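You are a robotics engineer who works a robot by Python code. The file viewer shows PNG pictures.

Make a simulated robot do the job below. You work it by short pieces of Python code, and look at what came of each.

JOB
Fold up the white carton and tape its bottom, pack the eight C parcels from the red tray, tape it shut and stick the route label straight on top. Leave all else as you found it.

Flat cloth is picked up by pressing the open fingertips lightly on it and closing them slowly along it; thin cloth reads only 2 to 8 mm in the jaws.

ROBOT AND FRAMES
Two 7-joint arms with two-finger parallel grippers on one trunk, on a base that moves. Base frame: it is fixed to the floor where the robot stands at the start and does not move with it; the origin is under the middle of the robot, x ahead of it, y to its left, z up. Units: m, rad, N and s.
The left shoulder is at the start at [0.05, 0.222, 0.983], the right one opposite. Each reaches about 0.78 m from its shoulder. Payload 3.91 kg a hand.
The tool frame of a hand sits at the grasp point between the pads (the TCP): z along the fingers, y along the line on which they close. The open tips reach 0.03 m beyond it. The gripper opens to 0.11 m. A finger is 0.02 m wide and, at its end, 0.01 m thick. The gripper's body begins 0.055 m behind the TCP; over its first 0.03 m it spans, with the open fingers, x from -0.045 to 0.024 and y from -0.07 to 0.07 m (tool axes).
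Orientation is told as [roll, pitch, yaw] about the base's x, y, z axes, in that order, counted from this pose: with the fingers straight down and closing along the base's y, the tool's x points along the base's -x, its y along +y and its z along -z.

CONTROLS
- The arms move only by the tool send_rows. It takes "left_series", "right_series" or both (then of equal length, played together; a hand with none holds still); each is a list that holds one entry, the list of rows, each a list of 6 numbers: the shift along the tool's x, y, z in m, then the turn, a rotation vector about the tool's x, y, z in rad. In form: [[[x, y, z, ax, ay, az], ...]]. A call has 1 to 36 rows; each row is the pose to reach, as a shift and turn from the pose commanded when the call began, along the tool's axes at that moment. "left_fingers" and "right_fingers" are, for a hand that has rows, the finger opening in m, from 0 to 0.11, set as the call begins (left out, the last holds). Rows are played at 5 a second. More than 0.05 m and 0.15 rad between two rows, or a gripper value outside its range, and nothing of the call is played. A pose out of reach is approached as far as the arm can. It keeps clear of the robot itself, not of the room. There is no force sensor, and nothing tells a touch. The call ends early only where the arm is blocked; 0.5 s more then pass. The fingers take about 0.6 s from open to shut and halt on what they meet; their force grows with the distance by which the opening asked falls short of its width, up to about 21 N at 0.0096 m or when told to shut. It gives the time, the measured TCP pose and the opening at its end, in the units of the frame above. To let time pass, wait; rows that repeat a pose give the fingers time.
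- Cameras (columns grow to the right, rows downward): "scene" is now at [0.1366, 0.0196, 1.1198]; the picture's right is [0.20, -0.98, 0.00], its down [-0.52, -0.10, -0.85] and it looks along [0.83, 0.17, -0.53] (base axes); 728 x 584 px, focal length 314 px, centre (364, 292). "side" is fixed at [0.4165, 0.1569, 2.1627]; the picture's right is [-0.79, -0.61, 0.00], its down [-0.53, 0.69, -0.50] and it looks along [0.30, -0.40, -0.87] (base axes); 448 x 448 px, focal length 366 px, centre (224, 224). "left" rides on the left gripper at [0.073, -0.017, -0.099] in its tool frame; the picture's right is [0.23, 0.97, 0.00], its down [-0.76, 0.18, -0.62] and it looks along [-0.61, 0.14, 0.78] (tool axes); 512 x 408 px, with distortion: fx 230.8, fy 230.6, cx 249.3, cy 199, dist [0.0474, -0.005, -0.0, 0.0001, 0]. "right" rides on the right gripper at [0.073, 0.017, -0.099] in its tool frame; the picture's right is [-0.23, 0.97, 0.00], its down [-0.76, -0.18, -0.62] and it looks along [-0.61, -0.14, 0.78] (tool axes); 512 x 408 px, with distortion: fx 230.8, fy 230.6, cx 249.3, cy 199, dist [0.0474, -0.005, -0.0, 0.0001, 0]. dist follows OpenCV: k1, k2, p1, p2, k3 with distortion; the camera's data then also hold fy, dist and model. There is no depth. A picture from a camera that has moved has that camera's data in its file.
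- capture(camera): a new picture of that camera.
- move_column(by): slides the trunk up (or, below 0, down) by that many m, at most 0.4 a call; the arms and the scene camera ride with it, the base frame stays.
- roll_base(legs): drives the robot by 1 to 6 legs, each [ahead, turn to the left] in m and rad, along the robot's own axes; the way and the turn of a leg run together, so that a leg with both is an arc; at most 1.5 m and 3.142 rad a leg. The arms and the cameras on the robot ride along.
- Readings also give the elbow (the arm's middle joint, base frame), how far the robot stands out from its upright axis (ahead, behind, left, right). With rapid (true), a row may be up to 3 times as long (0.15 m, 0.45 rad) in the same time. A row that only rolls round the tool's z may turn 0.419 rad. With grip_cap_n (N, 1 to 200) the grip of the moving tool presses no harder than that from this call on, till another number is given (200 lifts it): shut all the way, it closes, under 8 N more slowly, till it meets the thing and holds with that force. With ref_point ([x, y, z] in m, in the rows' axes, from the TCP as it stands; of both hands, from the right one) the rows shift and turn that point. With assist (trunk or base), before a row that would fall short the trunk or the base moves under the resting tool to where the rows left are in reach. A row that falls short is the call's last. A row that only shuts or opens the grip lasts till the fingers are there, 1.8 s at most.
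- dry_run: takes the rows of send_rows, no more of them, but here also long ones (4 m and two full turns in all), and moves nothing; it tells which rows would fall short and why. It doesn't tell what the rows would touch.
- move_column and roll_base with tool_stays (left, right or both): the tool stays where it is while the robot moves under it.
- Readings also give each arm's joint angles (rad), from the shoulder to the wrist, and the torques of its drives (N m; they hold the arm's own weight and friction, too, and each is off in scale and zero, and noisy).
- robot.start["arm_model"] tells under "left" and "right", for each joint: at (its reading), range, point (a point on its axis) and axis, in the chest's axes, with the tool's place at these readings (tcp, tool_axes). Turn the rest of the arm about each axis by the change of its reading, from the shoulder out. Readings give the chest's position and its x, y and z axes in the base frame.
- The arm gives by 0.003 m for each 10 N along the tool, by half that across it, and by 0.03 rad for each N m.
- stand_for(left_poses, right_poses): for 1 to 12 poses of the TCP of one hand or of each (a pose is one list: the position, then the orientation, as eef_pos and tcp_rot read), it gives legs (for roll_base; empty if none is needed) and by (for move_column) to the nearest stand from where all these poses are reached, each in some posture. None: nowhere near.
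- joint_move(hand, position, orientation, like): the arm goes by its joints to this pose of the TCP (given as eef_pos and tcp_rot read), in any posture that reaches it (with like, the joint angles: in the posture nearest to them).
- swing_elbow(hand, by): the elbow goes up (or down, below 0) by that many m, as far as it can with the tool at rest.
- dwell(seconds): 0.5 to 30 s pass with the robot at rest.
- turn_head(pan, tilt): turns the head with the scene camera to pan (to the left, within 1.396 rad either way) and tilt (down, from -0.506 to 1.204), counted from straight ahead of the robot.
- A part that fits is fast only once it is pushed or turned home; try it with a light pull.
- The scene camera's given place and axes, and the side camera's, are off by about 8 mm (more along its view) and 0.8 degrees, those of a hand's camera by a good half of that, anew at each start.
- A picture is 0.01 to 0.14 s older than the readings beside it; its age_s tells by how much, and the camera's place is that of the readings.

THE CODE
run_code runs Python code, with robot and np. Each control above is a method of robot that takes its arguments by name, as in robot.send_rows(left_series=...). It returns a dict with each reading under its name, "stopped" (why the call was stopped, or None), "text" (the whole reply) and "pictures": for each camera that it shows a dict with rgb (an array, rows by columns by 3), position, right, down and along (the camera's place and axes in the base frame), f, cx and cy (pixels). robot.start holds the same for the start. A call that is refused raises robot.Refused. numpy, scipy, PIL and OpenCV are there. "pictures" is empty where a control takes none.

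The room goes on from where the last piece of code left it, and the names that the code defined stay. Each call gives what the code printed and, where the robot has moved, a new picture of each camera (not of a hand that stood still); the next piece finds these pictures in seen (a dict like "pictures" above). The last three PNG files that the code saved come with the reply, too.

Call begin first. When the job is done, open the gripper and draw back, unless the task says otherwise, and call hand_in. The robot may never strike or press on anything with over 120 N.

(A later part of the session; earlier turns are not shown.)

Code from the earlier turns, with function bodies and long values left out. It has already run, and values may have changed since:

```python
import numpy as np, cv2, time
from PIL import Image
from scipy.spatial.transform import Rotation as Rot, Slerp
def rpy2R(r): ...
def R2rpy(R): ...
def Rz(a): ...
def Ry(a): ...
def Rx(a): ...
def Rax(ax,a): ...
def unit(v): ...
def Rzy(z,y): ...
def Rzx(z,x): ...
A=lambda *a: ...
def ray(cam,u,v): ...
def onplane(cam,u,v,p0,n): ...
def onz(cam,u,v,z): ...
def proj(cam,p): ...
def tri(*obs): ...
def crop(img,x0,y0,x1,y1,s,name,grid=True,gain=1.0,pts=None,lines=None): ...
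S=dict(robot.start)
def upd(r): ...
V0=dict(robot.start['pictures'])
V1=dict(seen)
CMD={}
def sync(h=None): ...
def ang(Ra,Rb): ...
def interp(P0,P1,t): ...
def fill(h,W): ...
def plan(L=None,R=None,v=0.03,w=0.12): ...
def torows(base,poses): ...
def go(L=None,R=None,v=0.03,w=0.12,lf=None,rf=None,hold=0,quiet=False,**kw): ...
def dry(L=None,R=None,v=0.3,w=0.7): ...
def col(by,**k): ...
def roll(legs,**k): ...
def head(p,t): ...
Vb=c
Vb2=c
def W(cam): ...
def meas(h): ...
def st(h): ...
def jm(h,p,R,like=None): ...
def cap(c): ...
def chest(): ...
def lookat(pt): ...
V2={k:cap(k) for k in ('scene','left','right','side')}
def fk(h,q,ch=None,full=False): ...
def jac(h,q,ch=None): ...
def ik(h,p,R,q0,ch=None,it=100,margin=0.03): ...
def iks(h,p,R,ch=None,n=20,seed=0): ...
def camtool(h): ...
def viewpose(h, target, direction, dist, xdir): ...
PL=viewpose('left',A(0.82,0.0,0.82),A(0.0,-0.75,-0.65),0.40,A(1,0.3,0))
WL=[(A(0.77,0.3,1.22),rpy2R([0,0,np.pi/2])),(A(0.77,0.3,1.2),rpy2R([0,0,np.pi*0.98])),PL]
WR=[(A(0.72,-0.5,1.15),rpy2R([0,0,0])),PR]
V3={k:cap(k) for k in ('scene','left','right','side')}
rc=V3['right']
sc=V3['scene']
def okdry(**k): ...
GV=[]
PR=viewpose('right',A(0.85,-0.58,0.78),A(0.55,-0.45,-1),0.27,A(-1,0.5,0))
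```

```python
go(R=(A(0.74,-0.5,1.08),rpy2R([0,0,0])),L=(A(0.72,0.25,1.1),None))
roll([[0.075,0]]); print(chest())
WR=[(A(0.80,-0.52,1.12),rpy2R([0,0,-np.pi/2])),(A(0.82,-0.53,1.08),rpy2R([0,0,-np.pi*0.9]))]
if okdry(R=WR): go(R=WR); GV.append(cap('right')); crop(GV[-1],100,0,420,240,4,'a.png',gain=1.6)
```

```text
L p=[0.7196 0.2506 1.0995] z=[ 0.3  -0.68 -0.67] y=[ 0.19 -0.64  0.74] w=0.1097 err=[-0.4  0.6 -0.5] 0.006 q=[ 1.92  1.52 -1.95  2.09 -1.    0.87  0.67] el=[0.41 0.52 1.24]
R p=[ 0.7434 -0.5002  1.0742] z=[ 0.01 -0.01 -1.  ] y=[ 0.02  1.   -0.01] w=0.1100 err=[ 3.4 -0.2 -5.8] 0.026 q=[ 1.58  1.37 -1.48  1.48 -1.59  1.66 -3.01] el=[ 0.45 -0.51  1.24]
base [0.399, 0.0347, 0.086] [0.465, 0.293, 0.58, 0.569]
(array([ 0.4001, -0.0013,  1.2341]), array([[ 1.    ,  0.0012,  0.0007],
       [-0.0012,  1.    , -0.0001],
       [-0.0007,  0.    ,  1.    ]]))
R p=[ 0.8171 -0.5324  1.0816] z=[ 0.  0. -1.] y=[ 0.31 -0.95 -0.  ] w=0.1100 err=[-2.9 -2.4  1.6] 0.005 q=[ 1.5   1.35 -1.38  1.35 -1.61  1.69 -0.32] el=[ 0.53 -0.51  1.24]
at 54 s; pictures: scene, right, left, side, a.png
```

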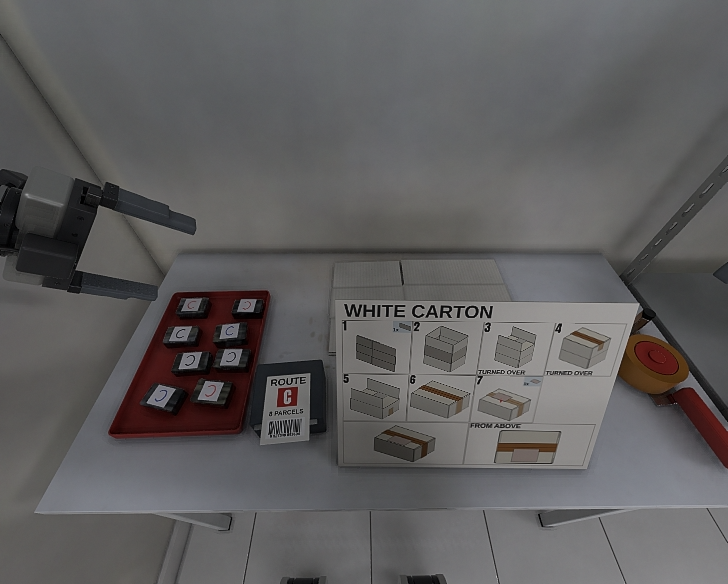

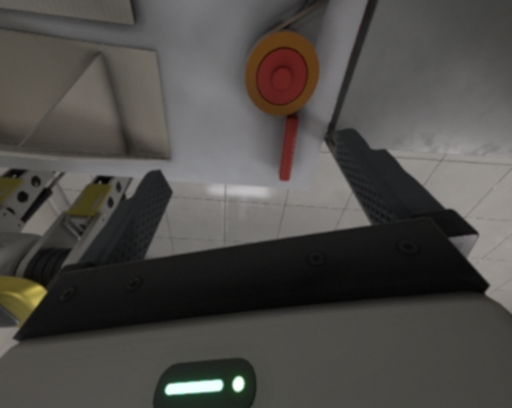

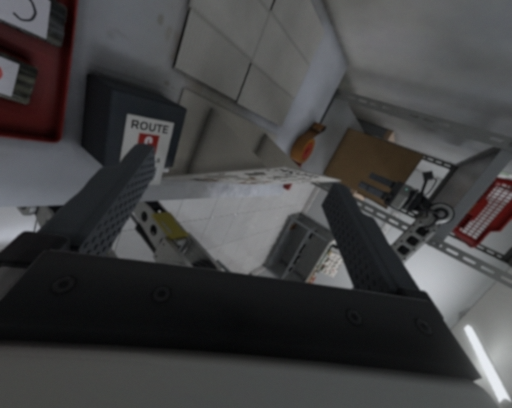

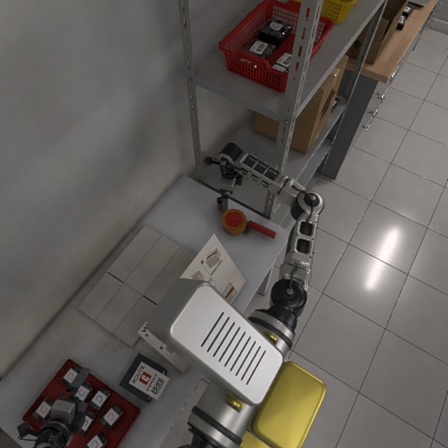

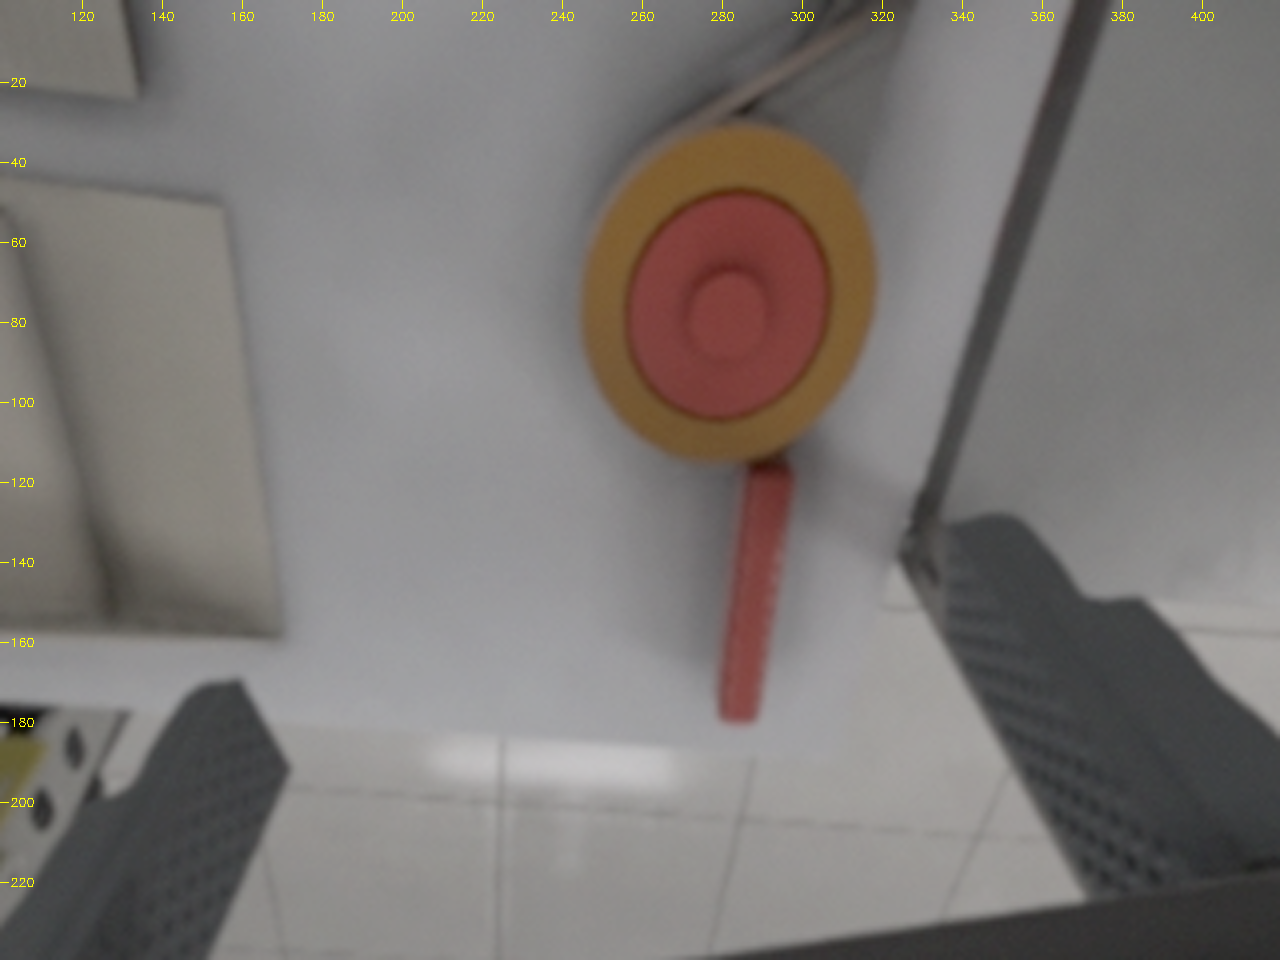

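```python
print('wall',onz(W(V1['scene']),182,487,0.0),onz(W(V1['scene']),152,583,0.0),onz(W(V1['scene']),143,583,0.1))
PR=viewpose('right',A(0.91,-0.61,0.78),A(0.0,-0.25,-1),0.26,A(1,0.2,0)); print(PR[0],PR[1][:,2])
if okdry(R=PR): go(R=PR); GV.append(cap('right')); crop(GV[-1],100,0,420,240,4,'a.png',gain=1.6)
PR=viewpose('right',A(0.91,-0.61,0.78),A(-0.2,-0.7,-1),0.26,A(1,0.2,0)); print(PR[0],PR[1][:,2])
if okdry(R=PR): go(R=PR); GV.append(cap('right')); crop(GV[-1],100,0,420,240,4,'b.png',gain=1.6)
```

```text
wall [0.6363 0.6472 0.    ] [0.3616 0.6459 0.    ] [0.347  0.6238 0.1   ]
[ 0.8686 -0.5662  0.9168] [ 0.3034 -0.1736 -0.9369]
R p=[ 0.8674 -0.5673  0.9175] z=[ 0.31 -0.17 -0.94] y=[ 0.19 -0.95  0.24] w=0.1100 err=[-1.2 -1.1  0.7] 0.005 q=[ 1.13  1.3  -1.49  1.26 -1.78  0.9  -0.17] el=[ 0.54 -0.5   1.2 ]
[ 0.8926 -0.5167  0.8954] [ 0.1469 -0.5242 -0.8388]
R p=[ 0.8919 -0.5183  0.8963] z=[ 0.15 -0.52 -0.84] y=[ 0.17 -0.82  0.54] w=0.1100 err=[-0.7 -1.7  0.9] 0.004 q=[ 1.19  1.04 -1.63  1.28 -2.27  1.21  0.3 ] el=[ 0.6  -0.47  1.18]
at 57 s; pictures: scene, right, side, a.png, b.png
```

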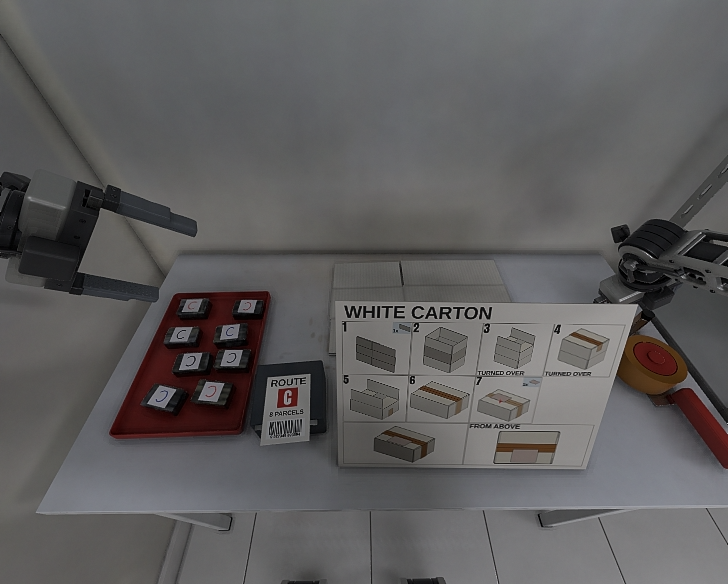

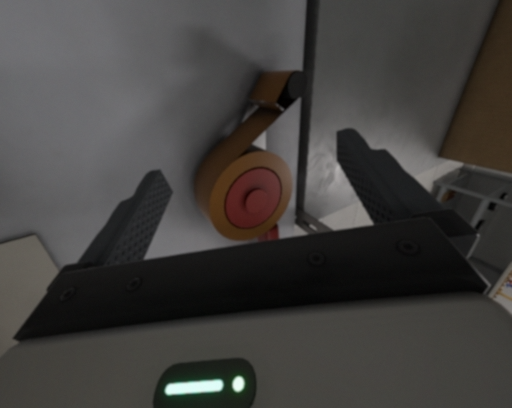

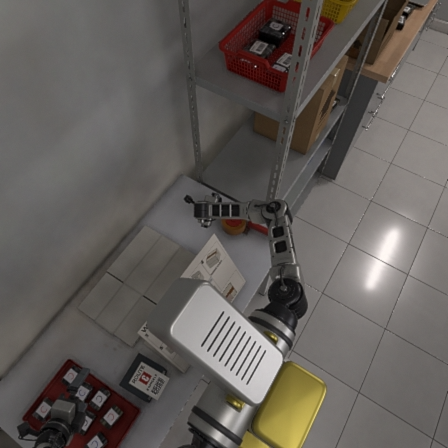

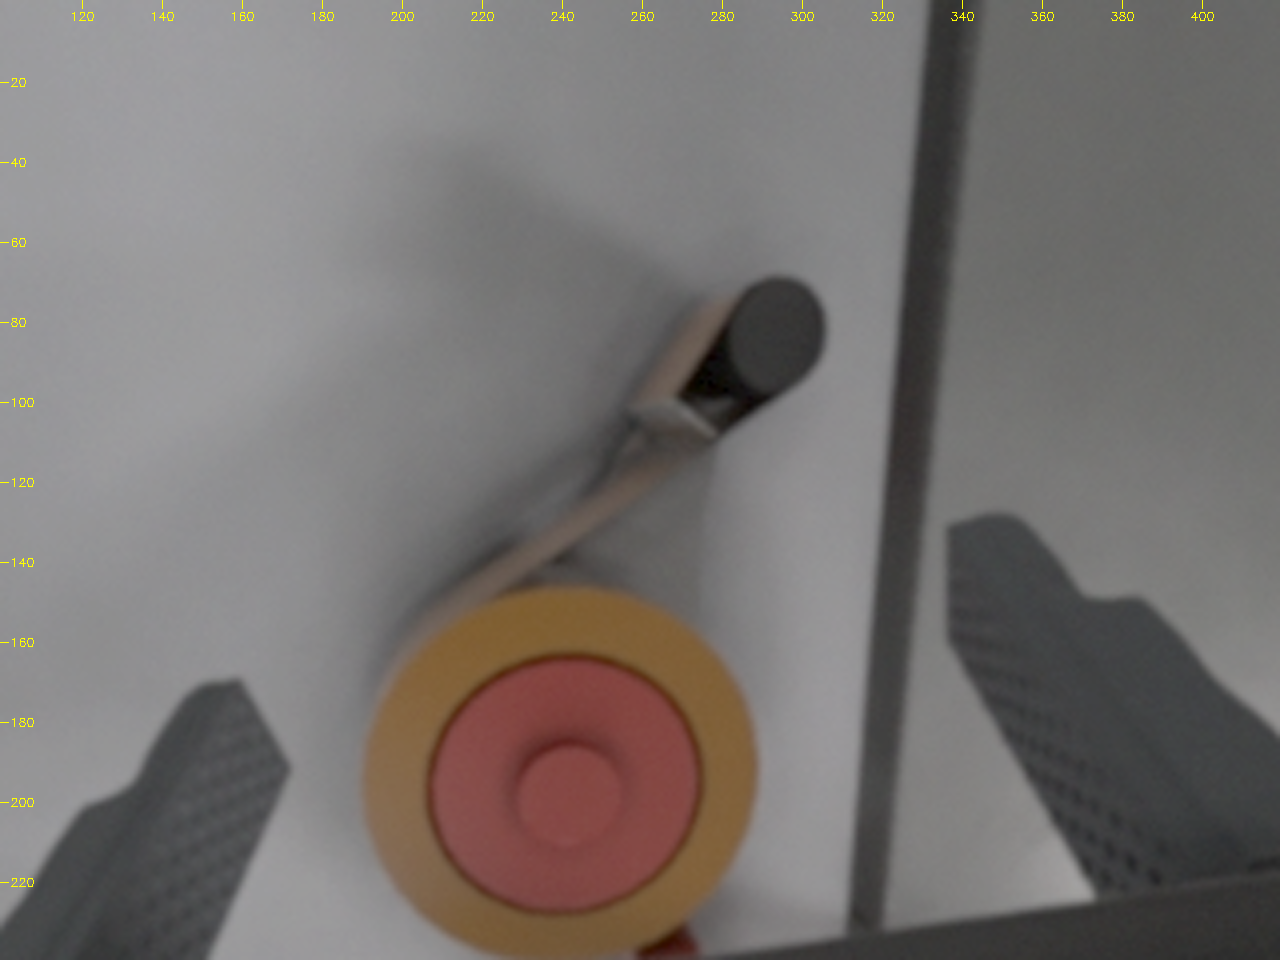

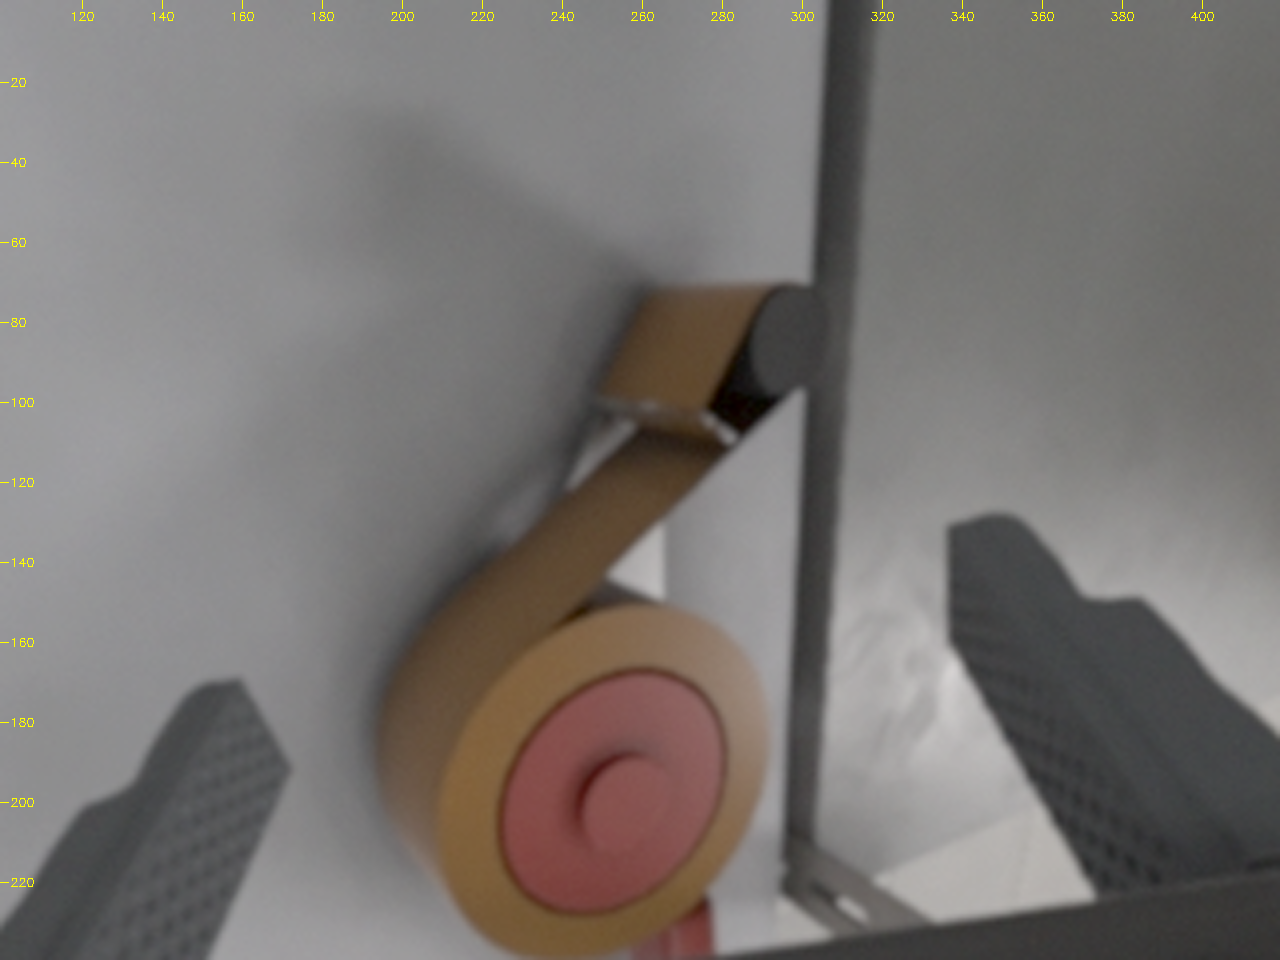

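```python
go(R=[(A(0.86,-0.5,1.1),rpy2R([0,0,-np.pi*0.9])),(A(0.80,-0.35,1.17),rpy2R([0,0,-np.pi/2]))],L=(A(0.80,0.2,1.17),rpy2R([0,0,np.pi*0.8])))
roll([[-0.27,0]]); print(chest())
bc=A(0.72,-0.165,0.89)
CAL={'left':[],'right':[],'scene':[]}
for d,dist,xd in [(A(0.8,0.2,-0.6),0.36,A(0,0,1)),(A(0.6,0.6,-0.6),0.36,A(0,-1,0.5)),(A(0.7,0.0,-0.8),0.33,A(0,1,0)),(A(0.7,0.2,-0.8),0.35,A(-1,0,-1)),(A(0.9,0.3,-0.3),0.36,A(0,-0.5,1)),(A(0.5,-0.2,-0.8),0.38,A(1,0.5,1))]:
    PR=viewpose('right',bc,d,dist,xd); print(PR[0],PR[1][:,2],dry(R=PR)[:150])
```

```text
L p=[0.801  0.1987 1.1712] z=[-0. -0. -1.] y=[-0.59 -0.81  0.  ] w=0.1097 err=[ 1.  -1.3  1.2] 0.002 q=[ 2.13  0.85 -1.86  1.91 -1.18  1.59  0.38] el=[0.63 0.43 1.35]
R p=[ 0.7977 -0.3525  1.1703] z=[ 0.  0. -1.] y=[1. 0. 0.] w=0.1100 err=[-2.3 -2.5  0.3] 0.005 q=[ 1.63  1.22 -1.24  1.82 -1.44  1.93 -0.94] el=[ 0.57 -0.5   1.26]
base [0.1289, 0.0093, 0.087] [0.493, 0.293, 0.501, 0.56]
(array([0.1264, 0.0014, 1.2403]), array([[ 1.    ,  0.0013, -0.002 ],
       [-0.0013,  1.    , -0.    ],
       [ 0.002 ,  0.    ,  1.    ]]))
[ 0.5029 -0.2018  1.0017] [ 0.9225  0.2306 -0.3097] right hand would fall short: row 3 (row 3: joint 4, 5 at its end (1 is at the shoulder); short by 0.054 m and 0.419 rad; another posture of the arm re
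[ 0.559  -0.2711  1.0443] [ 0.7676  0.3306 -0.5491] every row is in reach
[ 0.5668 -0.2038  1.0393] [ 0.6263  0.309  -0.7157] every row is in reach
[ 0.6004 -0.2244  1.0859] [ 0.3834  0.1721 -0.9074] every row is in reach
[ 0.4819 -0.2095  0.9381] [ 0.9839  0.1769 -0.0257] right hand would fall short: row 3, 4 (row 3: joint 3, 5 at its end (1 is at the shoulder); short by 0.025 m and 0.192 rad; another posture of the arm
[ 0.5483 -0.1057  1.0852] [ 0.7536 -0.1085 -0.6484] every row is in reach
at 64 s; pictures: scene, right, left, side
```

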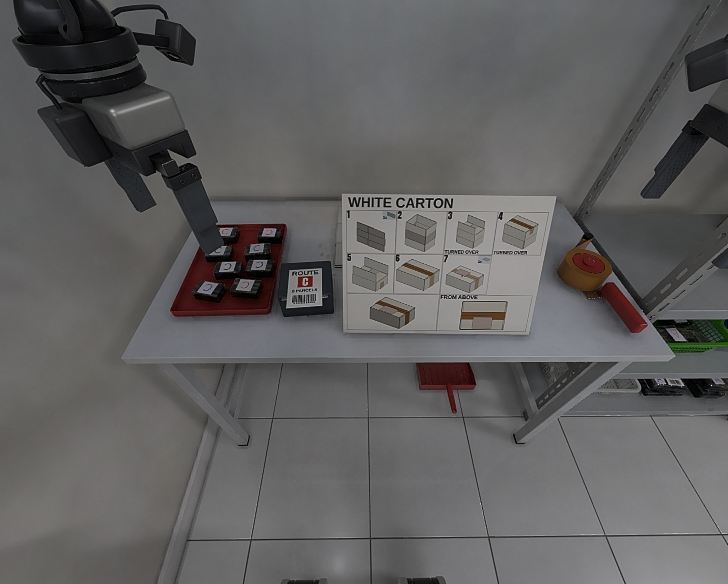

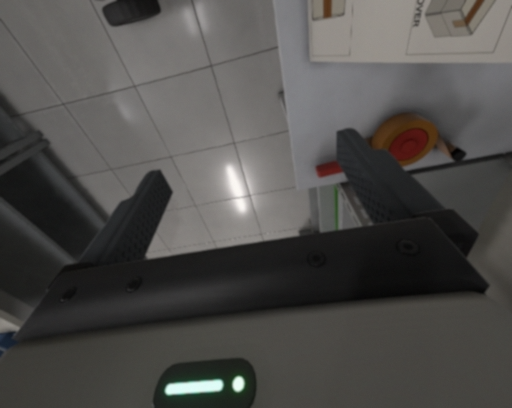

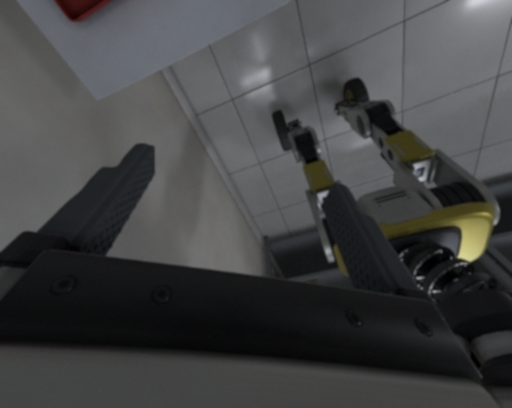

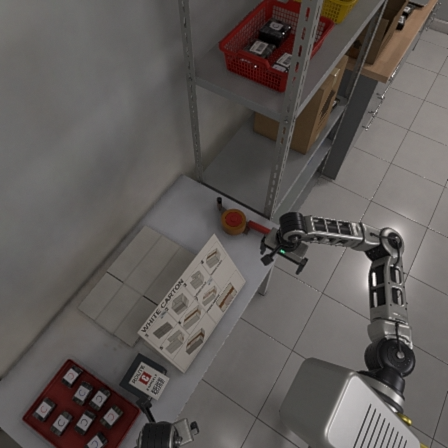

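```python
def views(h,lst,tgt):
    for d,dist,xd in lst:
        P=viewpose(h,tgt,d,dist,xd); k={'L' if h=='left' else 'R':P}
        if okdry(**k):
            go(quiet=True,**k); upd(robot.dwell(seconds=0.6)); CAL[h].append(cap(h))
for p,t in [(0,0.85),(-0.5,0.6),(0.2,0.4),(-0.3,1.0)]:
    head(p,t); upd(robot.dwell(seconds=0.5)); c=cap('scene'); c['head']=(p,t); CAL['scene'].append(c)
head(0,0.7)
views('right',[(A(0.7,0.2,-0.8),0.35,A(-1,0,-1)),(A(0.7,0.3,-0.8),0.42,A(-1,0.7,-1)),(A(0.7,0.0,-0.8),0.33,A(0,1,0)),(A(0.5,-0.2,-0.8),0.38,A(1,0.5,1)),(A(0.6,0.2,-0.8),0.30,A(1,0,1)),(A(0.6,0.6,-0.6),0.36,A(0,-1,0.5)),(A(0.7,0.3,-0.8),0.45,A(1,0,1))],bc)
go(R=(A(0.52,-0.42,1.15),rpy2R([0,0,-np.pi*0.8])))
views('left',[(A(0.6,-0.5,-0.8),0.38,A(1,0,1)),(A(0.6,-0.7,-0.6),0.36,A(0,1,0.5)),(A(0.6,-0.2,-0.8),0.30,A(1,0,1)),(A(0.7,-0.3,-0.8),0.45,A(1,-0.5,1)),(A(0.7,-0.2,-0.8),0.33,A(0,-1,0)),(A(0.7,-0.3,-0.8),0.40,A(-1,-0.7,-1)),(A(0.7,-0.5,-0.8),0.35,A(-1,0,-1))],bc)
go(L=(A(0.52,0.25,1.15),rpy2R([0,0,np.pi*0.4])))
def mosaic(L,name,nc=4,s=0.7):
    ims=[cv2.resize(c['rgb'] if isinstance(c,dict) else c,None,fx=s,fy=s) for c in L]
    while len(ims)%nc: ims.append(ims[0]*0)
    Image.fromarray(np.vstack([np.hstack(ims[i:i+nc]) for i in range(0,len(ims),nc)])).save(name)
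mosaic(CAL['right']+CAL['left'],'a.png')
```

```text
right hand would fall short: row 1 (row 1: joint 5 at its end (1 is at the shoulder); short by 0.019 m and 0.087 rad; another posture of the arm reaches the last pose; with assist the robot looks for a place from which the rows are in reach)
right hand would fall short: row 2 (row 2: joint 4 at its end (1 is at the shoulder); short by 0.057 m and 0.541 rad; the last pose is in reach with the trunk moved by -0.2 m; with assist the robot looks for a place from which the rows are in reach)
R p=[ 0.5219 -0.4201  1.1496] z=[-0.01 -0.   -1.  ] y=[ 0.59 -0.81 -0.  ] w=0.1100 err=[ 1.9 -0.1 -0.4] 0.008 q=[ 1.22  1.29 -0.8   1.74 -1.6   2.02 -0.22] el=[ 0.27 -0.5   1.22]
L p=[0.5216 0.2511 1.1489] z=[ 0. -0. -1.] y=[-0.95  0.31 -0.  ] w=0.1097 err=[ 1.6  1.1 -1.1] 0.003 q=[ 2.35  0.96 -2.18  1.96 -1.16  1.47 -1.03] el=[0.32 0.46 1.36]
at 116 s; pictures: scene, right, left, side, a.png
```

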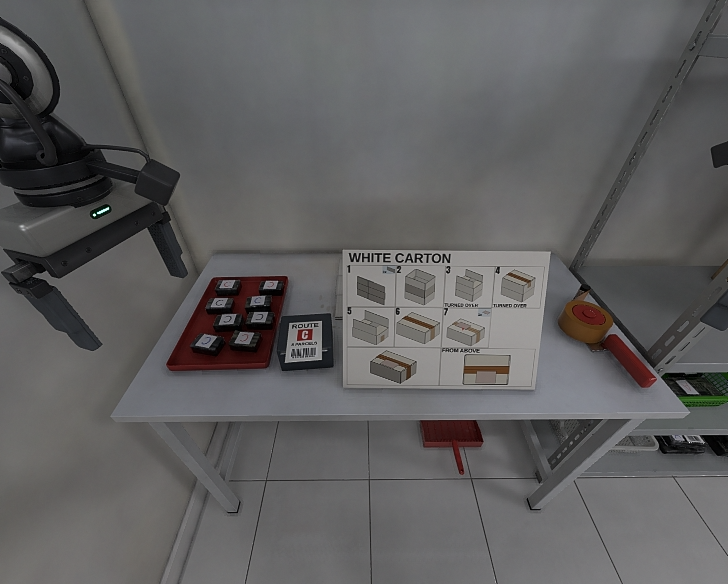

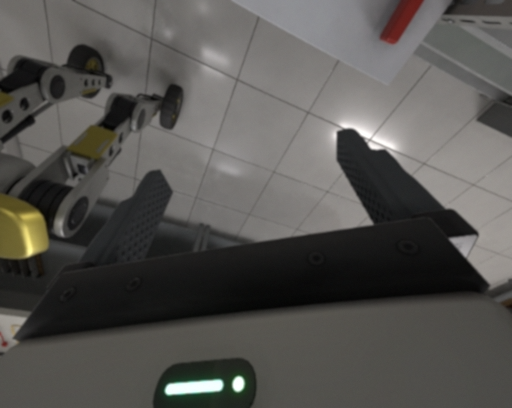

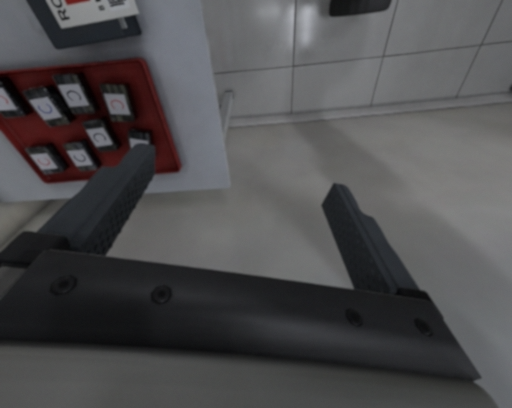

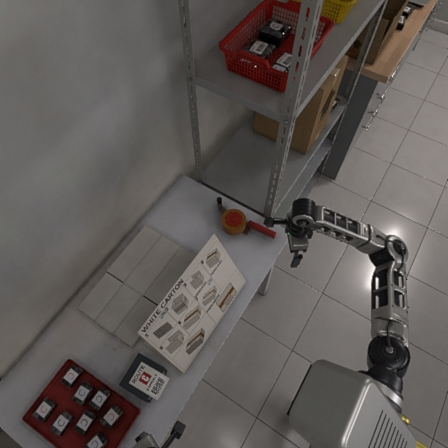

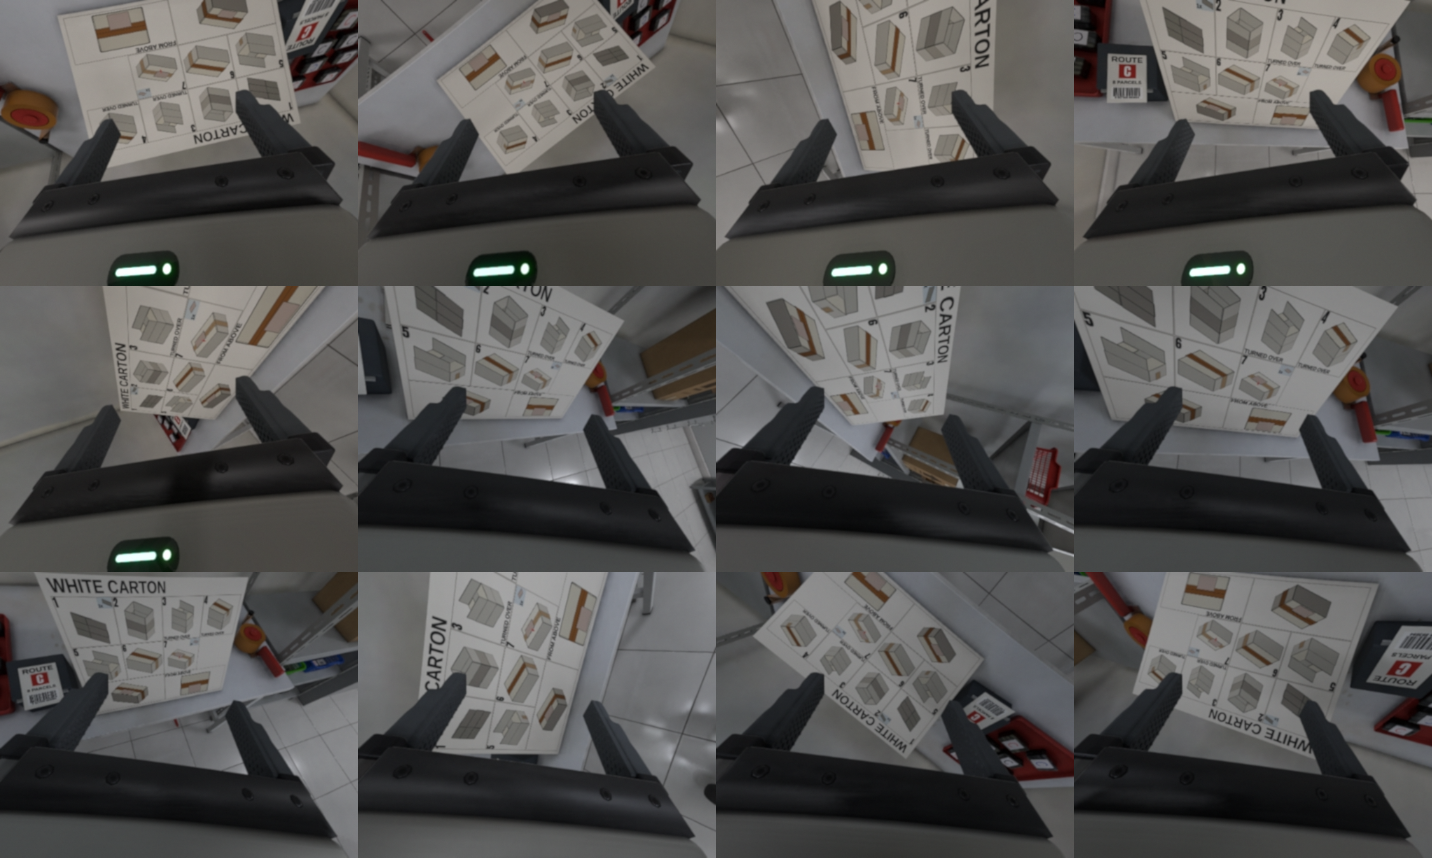

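```python
from scipy.optimize import least_squares
def sample(cam,P3):
    uv=proj(cam,P3.reshape(-1,3)).reshape(P3.shape[:-1]+(2,)).astype(np.float32)
    return cv2.remap(cam['rgb'],uv[...,0],uv[...,1],cv2.INTER_CUBIC),uv
def corr(cam,x):
    c=dict(cam); M=np.column_stack([cam['right'],cam['down'],cam['along']])
    c['position']=cam['position']+M@x[:3]; M2=M@Rot.from_rotvec(x[3:6]).as_matrix()
    c['right'],c['down'],c['along']=M2.T; return c
TLb=A(0.797,0.040,1.019); ub=unit(A(0.790,-0.375,1.02)-TLb); vb=A(0.652,0.043,0.76)-TLb; vb=unit(vb-ub*(vb@ub)); Rb0=np.column_stack([ub,vb,np.cross(ub,vb)])
allv=[('scene',V2['scene'])]+[(k,c) for k in CAL for c in CAL[k]]
X={k:np.zeros(6) for k in CAL}; xb=np.zeros(6)
gx,gy=np.meshgrid(np.arange(-40,460)*0.001,np.arange(-40,340)*0.001)
def board(xb): return TLb+xb[:3],Rot.from_rotvec(xb[3:]).as_matrix()@Rb0
for itn,SR in enumerate([22,6,4]):
    o,Rb=board(xb); P3=o+gx[...,None]*Rb[:,0]+gy[...,None]*Rb[:,1]
    rect=[sample(corr(c,X[k]),P3) for k,c in allv]
    g=[cv2.GaussianBlur(cv2.cvtColor(r[0],cv2.COLOR_RGB2GRAY).astype(np.float32),(0,0),1.2) for r in rect]
    cs=cv2.goodFeaturesToTrack(g[0][65:312,65:435],45,0.02,25).reshape(-1,2).astype(int)+65
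    obs=[]; hw=20
    for j,(u,v) in enumerate(cs):
        T=g[0][v-hw:v+hw+1,u-hw:u+hw+1]
        for i in range(len(allv)):
            Sx=g[i][v-hw-SR:v+hw+SR+1,u-hw-SR:u+hw+SR+1]
            m=cv2.matchTemplate(Sx,T,cv2.TM_CCOEFF_NORMED); _,mx,_,(a,b)=cv2.minMaxLoc(m)
            if mx<0.85 or a in(0,2*SR) or b in (0,2*SR): continue
            da=(m[b,a-1]-m[b,a+1])/(2*(m[b,a-1]-2*mx+m[b,a+1])); db=(m[b-1,a]-m[b+1,a])/(2*(m[b-1,a]-2*mx+m[b+1,a]))
            p=o+Rb[:,0]*(u+a-SR+da-40)*0.001+Rb[:,1]*(v+b-SR+db-40)*0.001
            obs.append((i,j,*proj(corr(allv[i][1],X[allv[i][0]]),p)))
    obs=np.array(obs); pts0=(cs-40)*0.001
    def res(z):
        Xs={'left':z[0:6],'right':z[6:12],'scene':z[12:18]}; o,Rb=board(z[18:24]); pv=z[24:24+6*len(allv)].reshape(-1,6); pp=z[24+6*len(allv):].reshape(-1,2)
        P=o+pp@Rb[:,:2].T; out=[]
        for i,(k,c) in enumerate(allv):
            m=obs[obs[:,0]==i]
            if len(m): out.append((proj(corr(c,Xs[k]+pv[i]),P[m[:,1].astype(int)])-m[:,2:]).ravel()/0.3)
        out.append((pv/np.r_[[0.0005]*3,[0.0012]*3]).ravel()); out.append((pp-pts0).ravel()/0.02); out.append(z[:18]/np.tile(np.r_[[0.008]*3,[0.014]*3],3))
        return np.concatenate(out)
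    z=least_squares(res,np.r_[X['left'],X['right'],X['scene'],xb,np.zeros(6*len(allv)),pts0.ravel()],loss='soft_l1',x_scale=0.001,max_nfev=25).x
    X={'left':z[0:6],'right':z[6:12],'scene':z[12:18]}; xb=z[18:24]
    rr=res(z)[:2*len(obs)]*0.3
    print(len(obs),np.median(np.abs(rr)),X,np.abs(z[24:24+6*len(allv)].reshape(-1,6)).max(0), np.bincount(obs[:,0].astype(int)))
mosaic([r[0] for r in rect],'a.png',nc=5,s=0.55)
print(board(xb))
```

```text
673 0.057677628628880484 {'left': array([ 0.0018, -0.0071, -0.    ,  0.006 ,  0.006 ,  0.0006]), 'right': array([ 0.0039,  0.0001, -0.0019, -0.0088, -0.009 ,  0.0016]), 'scene': array([-0.0039,  0.0017, -0.0046, -0.0052,  0.0144,  0.0051])} [0.0009 0.0018 0.0009 0.0013 0.001  0.0015] [45 36 25 35 43 37 41 41 40 42 31 39 38 45 45 45 45]
678 0.04464591232324722 {'left': array([ 0.0017, -0.0077,  0.    ,  0.0046,  0.0063,  0.0003]), 'right': array([ 0.0037, -0.0004, -0.0018, -0.0098, -0.0084,  0.0013]), 'scene': array([-0.0044,  0.0021, -0.0043, -0.0047,  0.0152,  0.005 ])} [0.001  0.0019 0.0011 0.0015 0.001  0.0016] [45 38 37 35 44 34 40 40 40 43 28 39 35 45 45 45 45]
684 0.049553325558449046 {'left': array([ 0.0018, -0.0075,  0.0001,  0.0051,  0.0061,  0.0005]), 'right': array([ 0.0037, -0.0006, -0.0016, -0.01  , -0.0086,  0.0014]), 'scene': array([-0.0044,  0.002 , -0.0043, -0.0047,  0.0151,  0.0052])} [0.001  0.002  0.001  0.0012 0.001  0.0015] [45 39 38 36 43 35 41 41 40 43 30 38 36 45 45 45 44]
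(array([0.7966, 0.0338, 1.0132]), array([[-0.0222, -0.4983,  0.8667],
       [-0.9998,  0.0114, -0.0191],
       [-0.0003, -0.8669, -0.4985]]))
at 116 s; pictures: a.png
```

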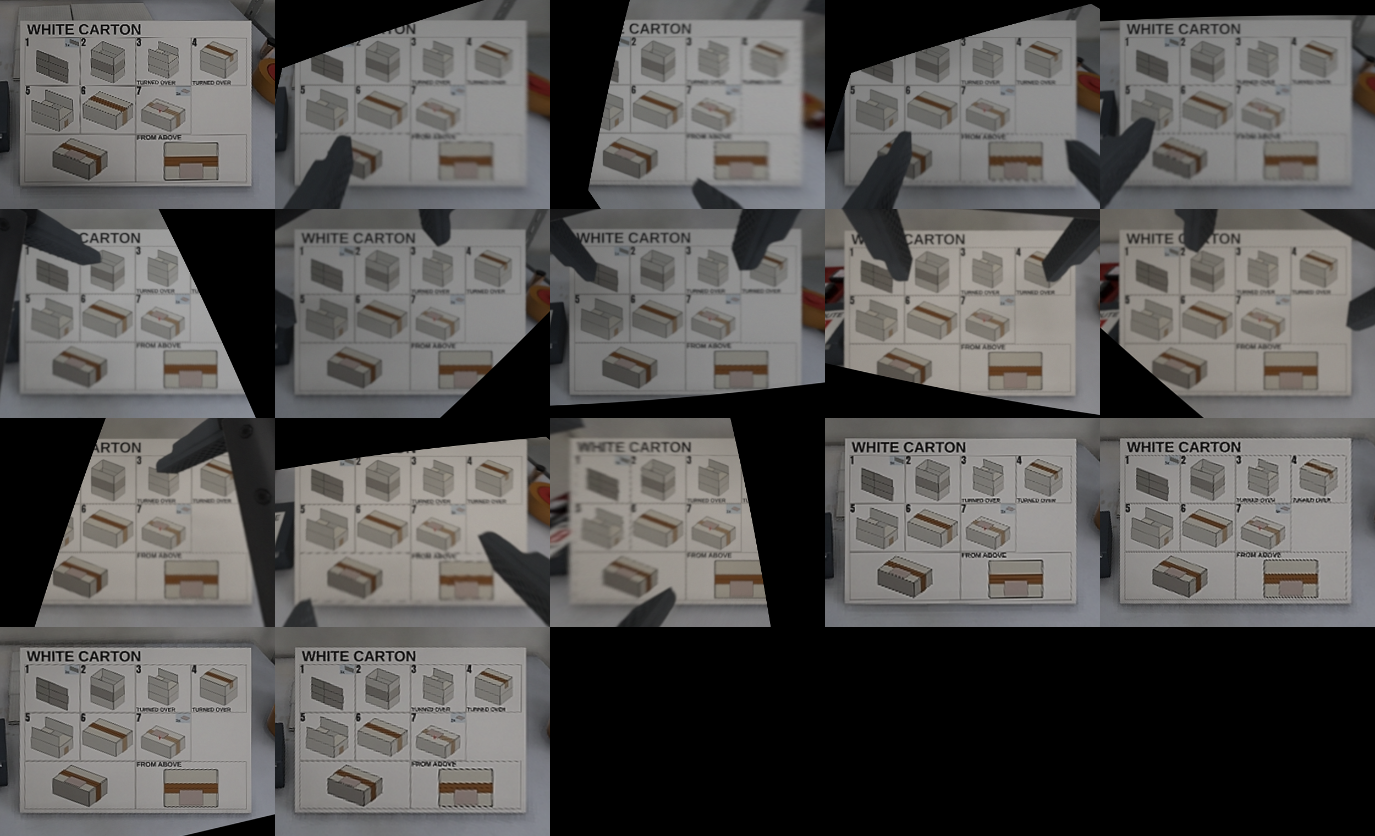

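```python
XC={k:v.copy() for k,v in X.items()}
def fix(c,name):
    if c.get('fixed'): return c
    c=W(c)
    if name in XC: c=corr(c,XC[name])
    c=dict(c); c['fixed']=True; c['name']=name; return c
def cap(c):
    r=robot.capture(camera=c); d=fix(r['pictures'][c],c)
    if c in ('left','right'): d['tool']=meas(c)
    return d
def ortho(cam,x0,x1,y0,y1,z,name=None,mm=1.0,gain=1.4,step=0.05,pts=None):
    xs=np.arange(x1,x0,-mm/1000); ys=np.arange(y1,y0,-mm/1000); Y,Xx=np.meshgrid(ys,xs)
    im,_=sample(cam,np.dstack([Xx,Y,np.full_like(Xx,z)]))
    im=np.ascontiguousarray((255*(im/255.)**(1/gain)).astype(np.uint8)); ov=im.copy()
    for x in np.arange(np.ceil(x0/step)*step,x1,step):
        r_=int(round((x1-x)*1000/mm)); cv2.line(ov,(0,r_),(im.shape[1],r_),(255,255,0),1); cv2.putText(im,'%.2f'%x,(2,r_-2),0,0.4,(255,255,0),1); cv2.putText(ov,'%.2f'%x,(2,r_-2),0,0.4,(255,255,0),1)
    for y in np.arange(np.ceil(y0/step)*step,y1,step):
        c_=int(round((y1-y)*1000/mm)); cv2.line(ov,(c_,0),(c_,im.shape[0]),(255,255,0),1); cv2.putText(im,'%.2f'%y,(c_+2,12),0,0.4,(255,255,0),1); cv2.putText(ov,'%.2f'%y,(c_+2,12),0,0.4,(255,255,0),1)
    im=cv2.addWeighted(im,0.8,ov,0.2,0)
    if pts is not None:
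        for p in np.atleast_2d(pts): cv2.circle(im,(int(round((y1-p[1])*1000/mm)),int(round((x1-p[0])*1000/mm))),3,(0,255,0),1)
    if name: Image.fromarray(im).save(name)
    return im
V0f={k:fix(v,k) for k,v in V0.items()}; V1f={k:fix(v,k) for k,v in V1.items()}; V2f={k:fix(v,k) for k,v in V2.items()}; V3f={k:fix(v,k) for k,v in V3.items()}
GVf=[fix(c,'right') for c in GV]
print('FL',tri((V1f['scene'],109,379.5),(V0f['scene'],135,315),(V2f['scene'],62,459),(V1f['left'],328,126)))
o,Rb=board(xb)
for n,(u,v) in dict(TL=(337,259.3),TR=(612,262),BL=(339.6,418.6),BR=(568,421.5)).items(): print(n,onplane(V2f['scene'],u,v,o,Rb[:,2]))
ortho(V2f['scene'],0.55,1.22,-0.72,0.56,0.75,'a.png',mm=0.9)
i1=ortho(GVf[1],0.58,1.0,-0.72,-0.3,0.75,None,mm=0.6); i2=ortho(GVf[2],0.58,1.0,-0.72,-0.3,0.80,None,mm=0.6)
Image.fromarray(np.hstack([i1,i2])).save('b.png')
print('hub',tri((GVf[0],246.5,103),(GVf[1],281.5,78),(GVf[2],241.5,198),(GVf[3],256,200),(V3f['right'],266.5,120)))
print('hub big',tri((GVf[0],247,96),(GVf[1],281.5,75),(GVf[2],240.5,195),(GVf[3],252.5,197)))
print('roller',tri((GVf[0],267.5,180),(GVf[2],293.5,83),(GVf[3],297,85),(V3f['right'],279,175.5)))
print('blade tip',tri((GVf[2],269,100),(GVf[3],275.5,102)),'blade root',tri((GVf[2],278.5,108),(GVf[3],283,109.5)))
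```

```text
FL (array([0.5869, 0.5073, 0.7535]), array([0.0024, 0.0015, 0.001 , 0.0021]))
TL [0.7976 0.037  1.0148]
TR [ 0.7887 -0.3823  1.0153]
BL [0.6487 0.0407 0.7558]
BR [ 0.6389 -0.3791  0.7548]
hub (array([ 0.8201, -0.5795,  0.8047]), array([0.0004, 0.0008, 0.0008, 0.0012, 0.0006]))
hub big (array([ 0.8204, -0.5799,  0.7955]), array([0.0017, 0.0024, 0.001 , 0.0021]))
roller (array([ 0.9288, -0.6327,  0.8025]), array([0.0002, 0.001 , 0.0021, 0.0022]))
blade tip (array([ 0.9163, -0.6092,  0.803 ]), array([0.0003, 0.0003])) blade root (array([ 0.9087, -0.6184,  0.8031]), array([0.0001, 0.0001]))
at 116 s; pictures: a.png, b.png
```

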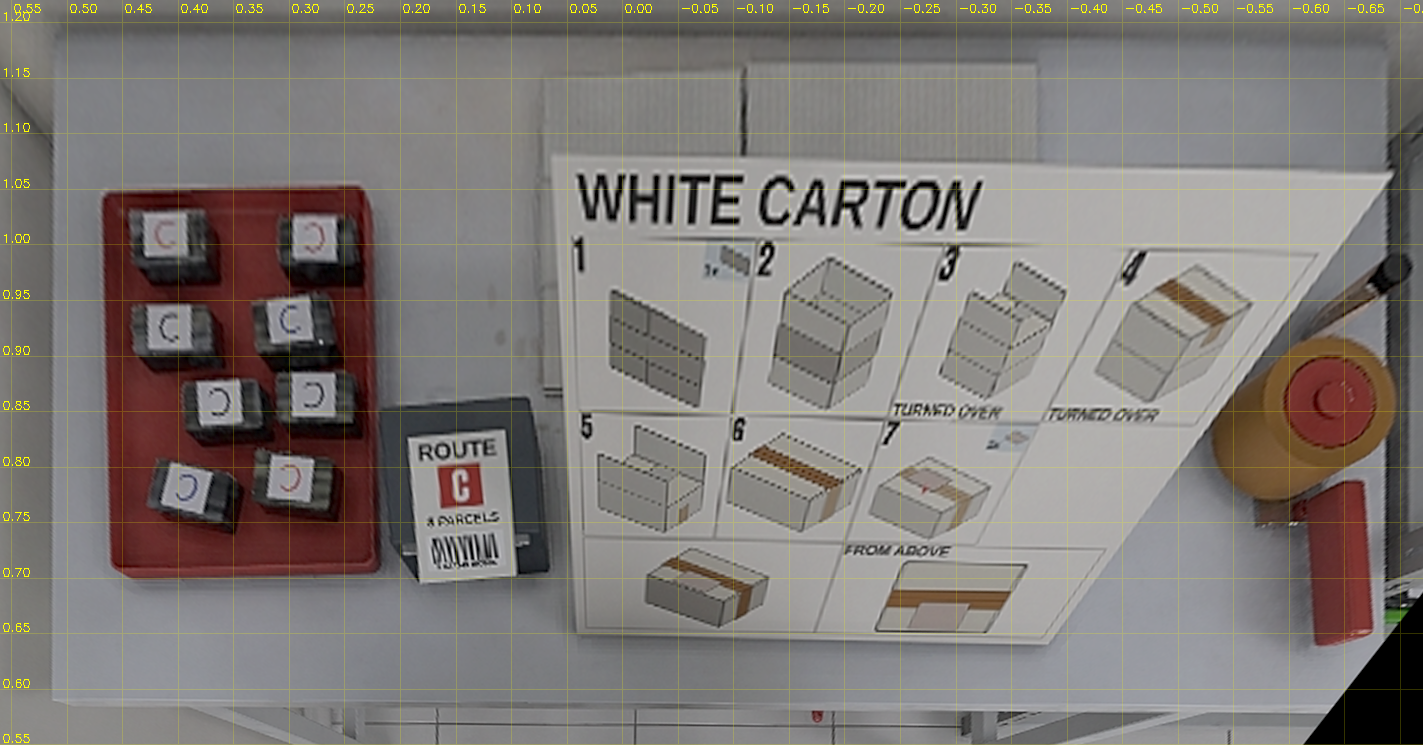

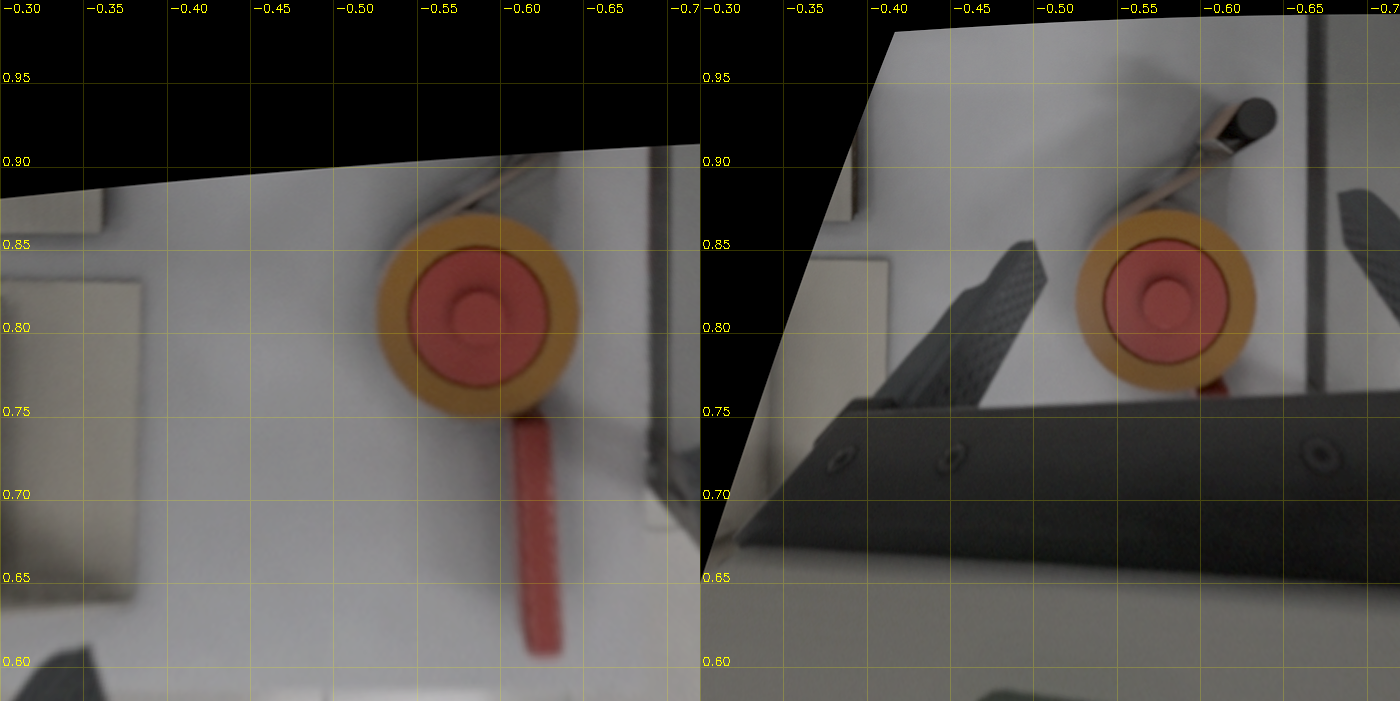

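```python
go(L=(A(0.50,0.28,1.2),rpy2R([0,0,np.pi*0.6])),R=(A(0.50,-0.3,1.2),rpy2R([0,0,-np.pi*0.5])))
c,_=chest(); roll([[0.40-c[0],0]]); print(chest())
head(-0.2,0.85)
BTOP=A(0.7932,-0.1727,1.015); nb=Rb[:,2].copy(); vb=Rb[:,1].copy()
Rg=Rzy(vb,nb); pg=BTOP+vb*0.025+nb*0.002
BOARD_GRASP=(pg,Rg)
def chk(h,Wp,q=None,ch=None,show=True):
    q=np.array(S[h+'_joint angles']) if q is None else q
    cur=CMD[h] if q is None else fk(h,q,ch)
    for P in Wp:
        n=max(1,int(np.linalg.norm(P[0]-cur[0])/0.04),int(ang(P[1],cur[1])/0.2)); good=True
        for j in range(n):
            p,R=interp(cur,P,(j+1)/n); q,ok=ik(h,p,R,q,ch); good&=ok
        cur=P
        if show: print(good,np.round(P[0],3),np.round(q,2),np.round(fk(h,q,ch,True)[2][3],2))
    return q
chk('right',[(pg-vb*0.08,Rg),(pg,Rg),(pg+A(0,0,0.1),Rg),(A(0.85,-0.25,1.1),Rz(-np.pi/2)@Rg),(A(0.95,-0.4,1.1),Rz(-np.pi+0.02)@Rg),(A(1.037,-0.46,1.05),Rz(-np.pi+0.02)@Rg),(A(1.037,-0.46,0.993),Rz(-np.pi+0.02)@Rg)])
print(dry(R=[(pg-vb*0.08,Rg),(pg,Rg),(pg+A(0,0,0.1),Rg)]))
```

```text
L p=[0.5026 0.28   1.1991] z=[ 0.  0. -1.] y=[-0.95 -0.31  0.  ] w=0.1097 err=[ 2.6  0.  -0.9] 0.004 q=[ 2.51  1.04 -2.19  1.95 -1.09  1.63 -0.47] el=[0.28 0.47 1.36]
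R p=[ 0.5012 -0.3005  1.2002] z=[-0.01 -0.   -1.  ] y=[ 1. -0. -0.] w=0.1100 err=[ 1.2 -0.5  0.2] 0.006 q=[ 1.69  1.13 -1.18  1.94 -1.32  2.02 -0.7 ] el=[ 0.32 -0.48  1.26]
base [0.4019, 0.0329, 0.094] [0.444, 0.293, 0.542, 0.552]
(array([0.4068, 0.0001, 1.2372]), array([[ 1.    , -0.0029,  0.0006],
       [ 0.0029,  1.    , -0.0001],
       [-0.0006,  0.    ,  1.    ]]))
True [ 0.822 -0.173  1.062] [ 1.47  0.62 -1.45  1.47 -1.24  1.95 -0.61] [ 0.71 -0.38  1.21]
True [ 0.782 -0.172  0.992] [ 1.33  0.69 -1.5   1.64 -1.32  1.79 -0.57] [ 0.69 -0.4   1.18]
True [ 0.782 -0.172  1.092] [ 1.5   0.7  -1.41  1.67 -1.15  1.96 -0.46] [ 0.7  -0.4   1.22]
True [ 0.85 -0.25  1.1 ] [ 1.49  1.15 -1.37  1.73 -1.16  1.4   0.59] [ 0.6  -0.48  1.23]
True [ 0.95 -0.4   1.1 ] [ 1.56  1.2  -1.47  1.6  -1.78  1.18  2.  ] [ 0.58 -0.49  1.24]
True [ 1.037 -0.46   1.05 ] [ 1.47  0.92 -1.47  0.94 -1.65  1.03  1.6 ] [ 0.65 -0.45  1.22]
True [ 1.037 -0.46   0.993] [ 1.36  0.89 -1.48  0.89 -1.63  0.91  1.58] [ 0.66 -0.44  1.2 ]
every row is in reach
at 121 s; pictures: scene, right, left, side
```

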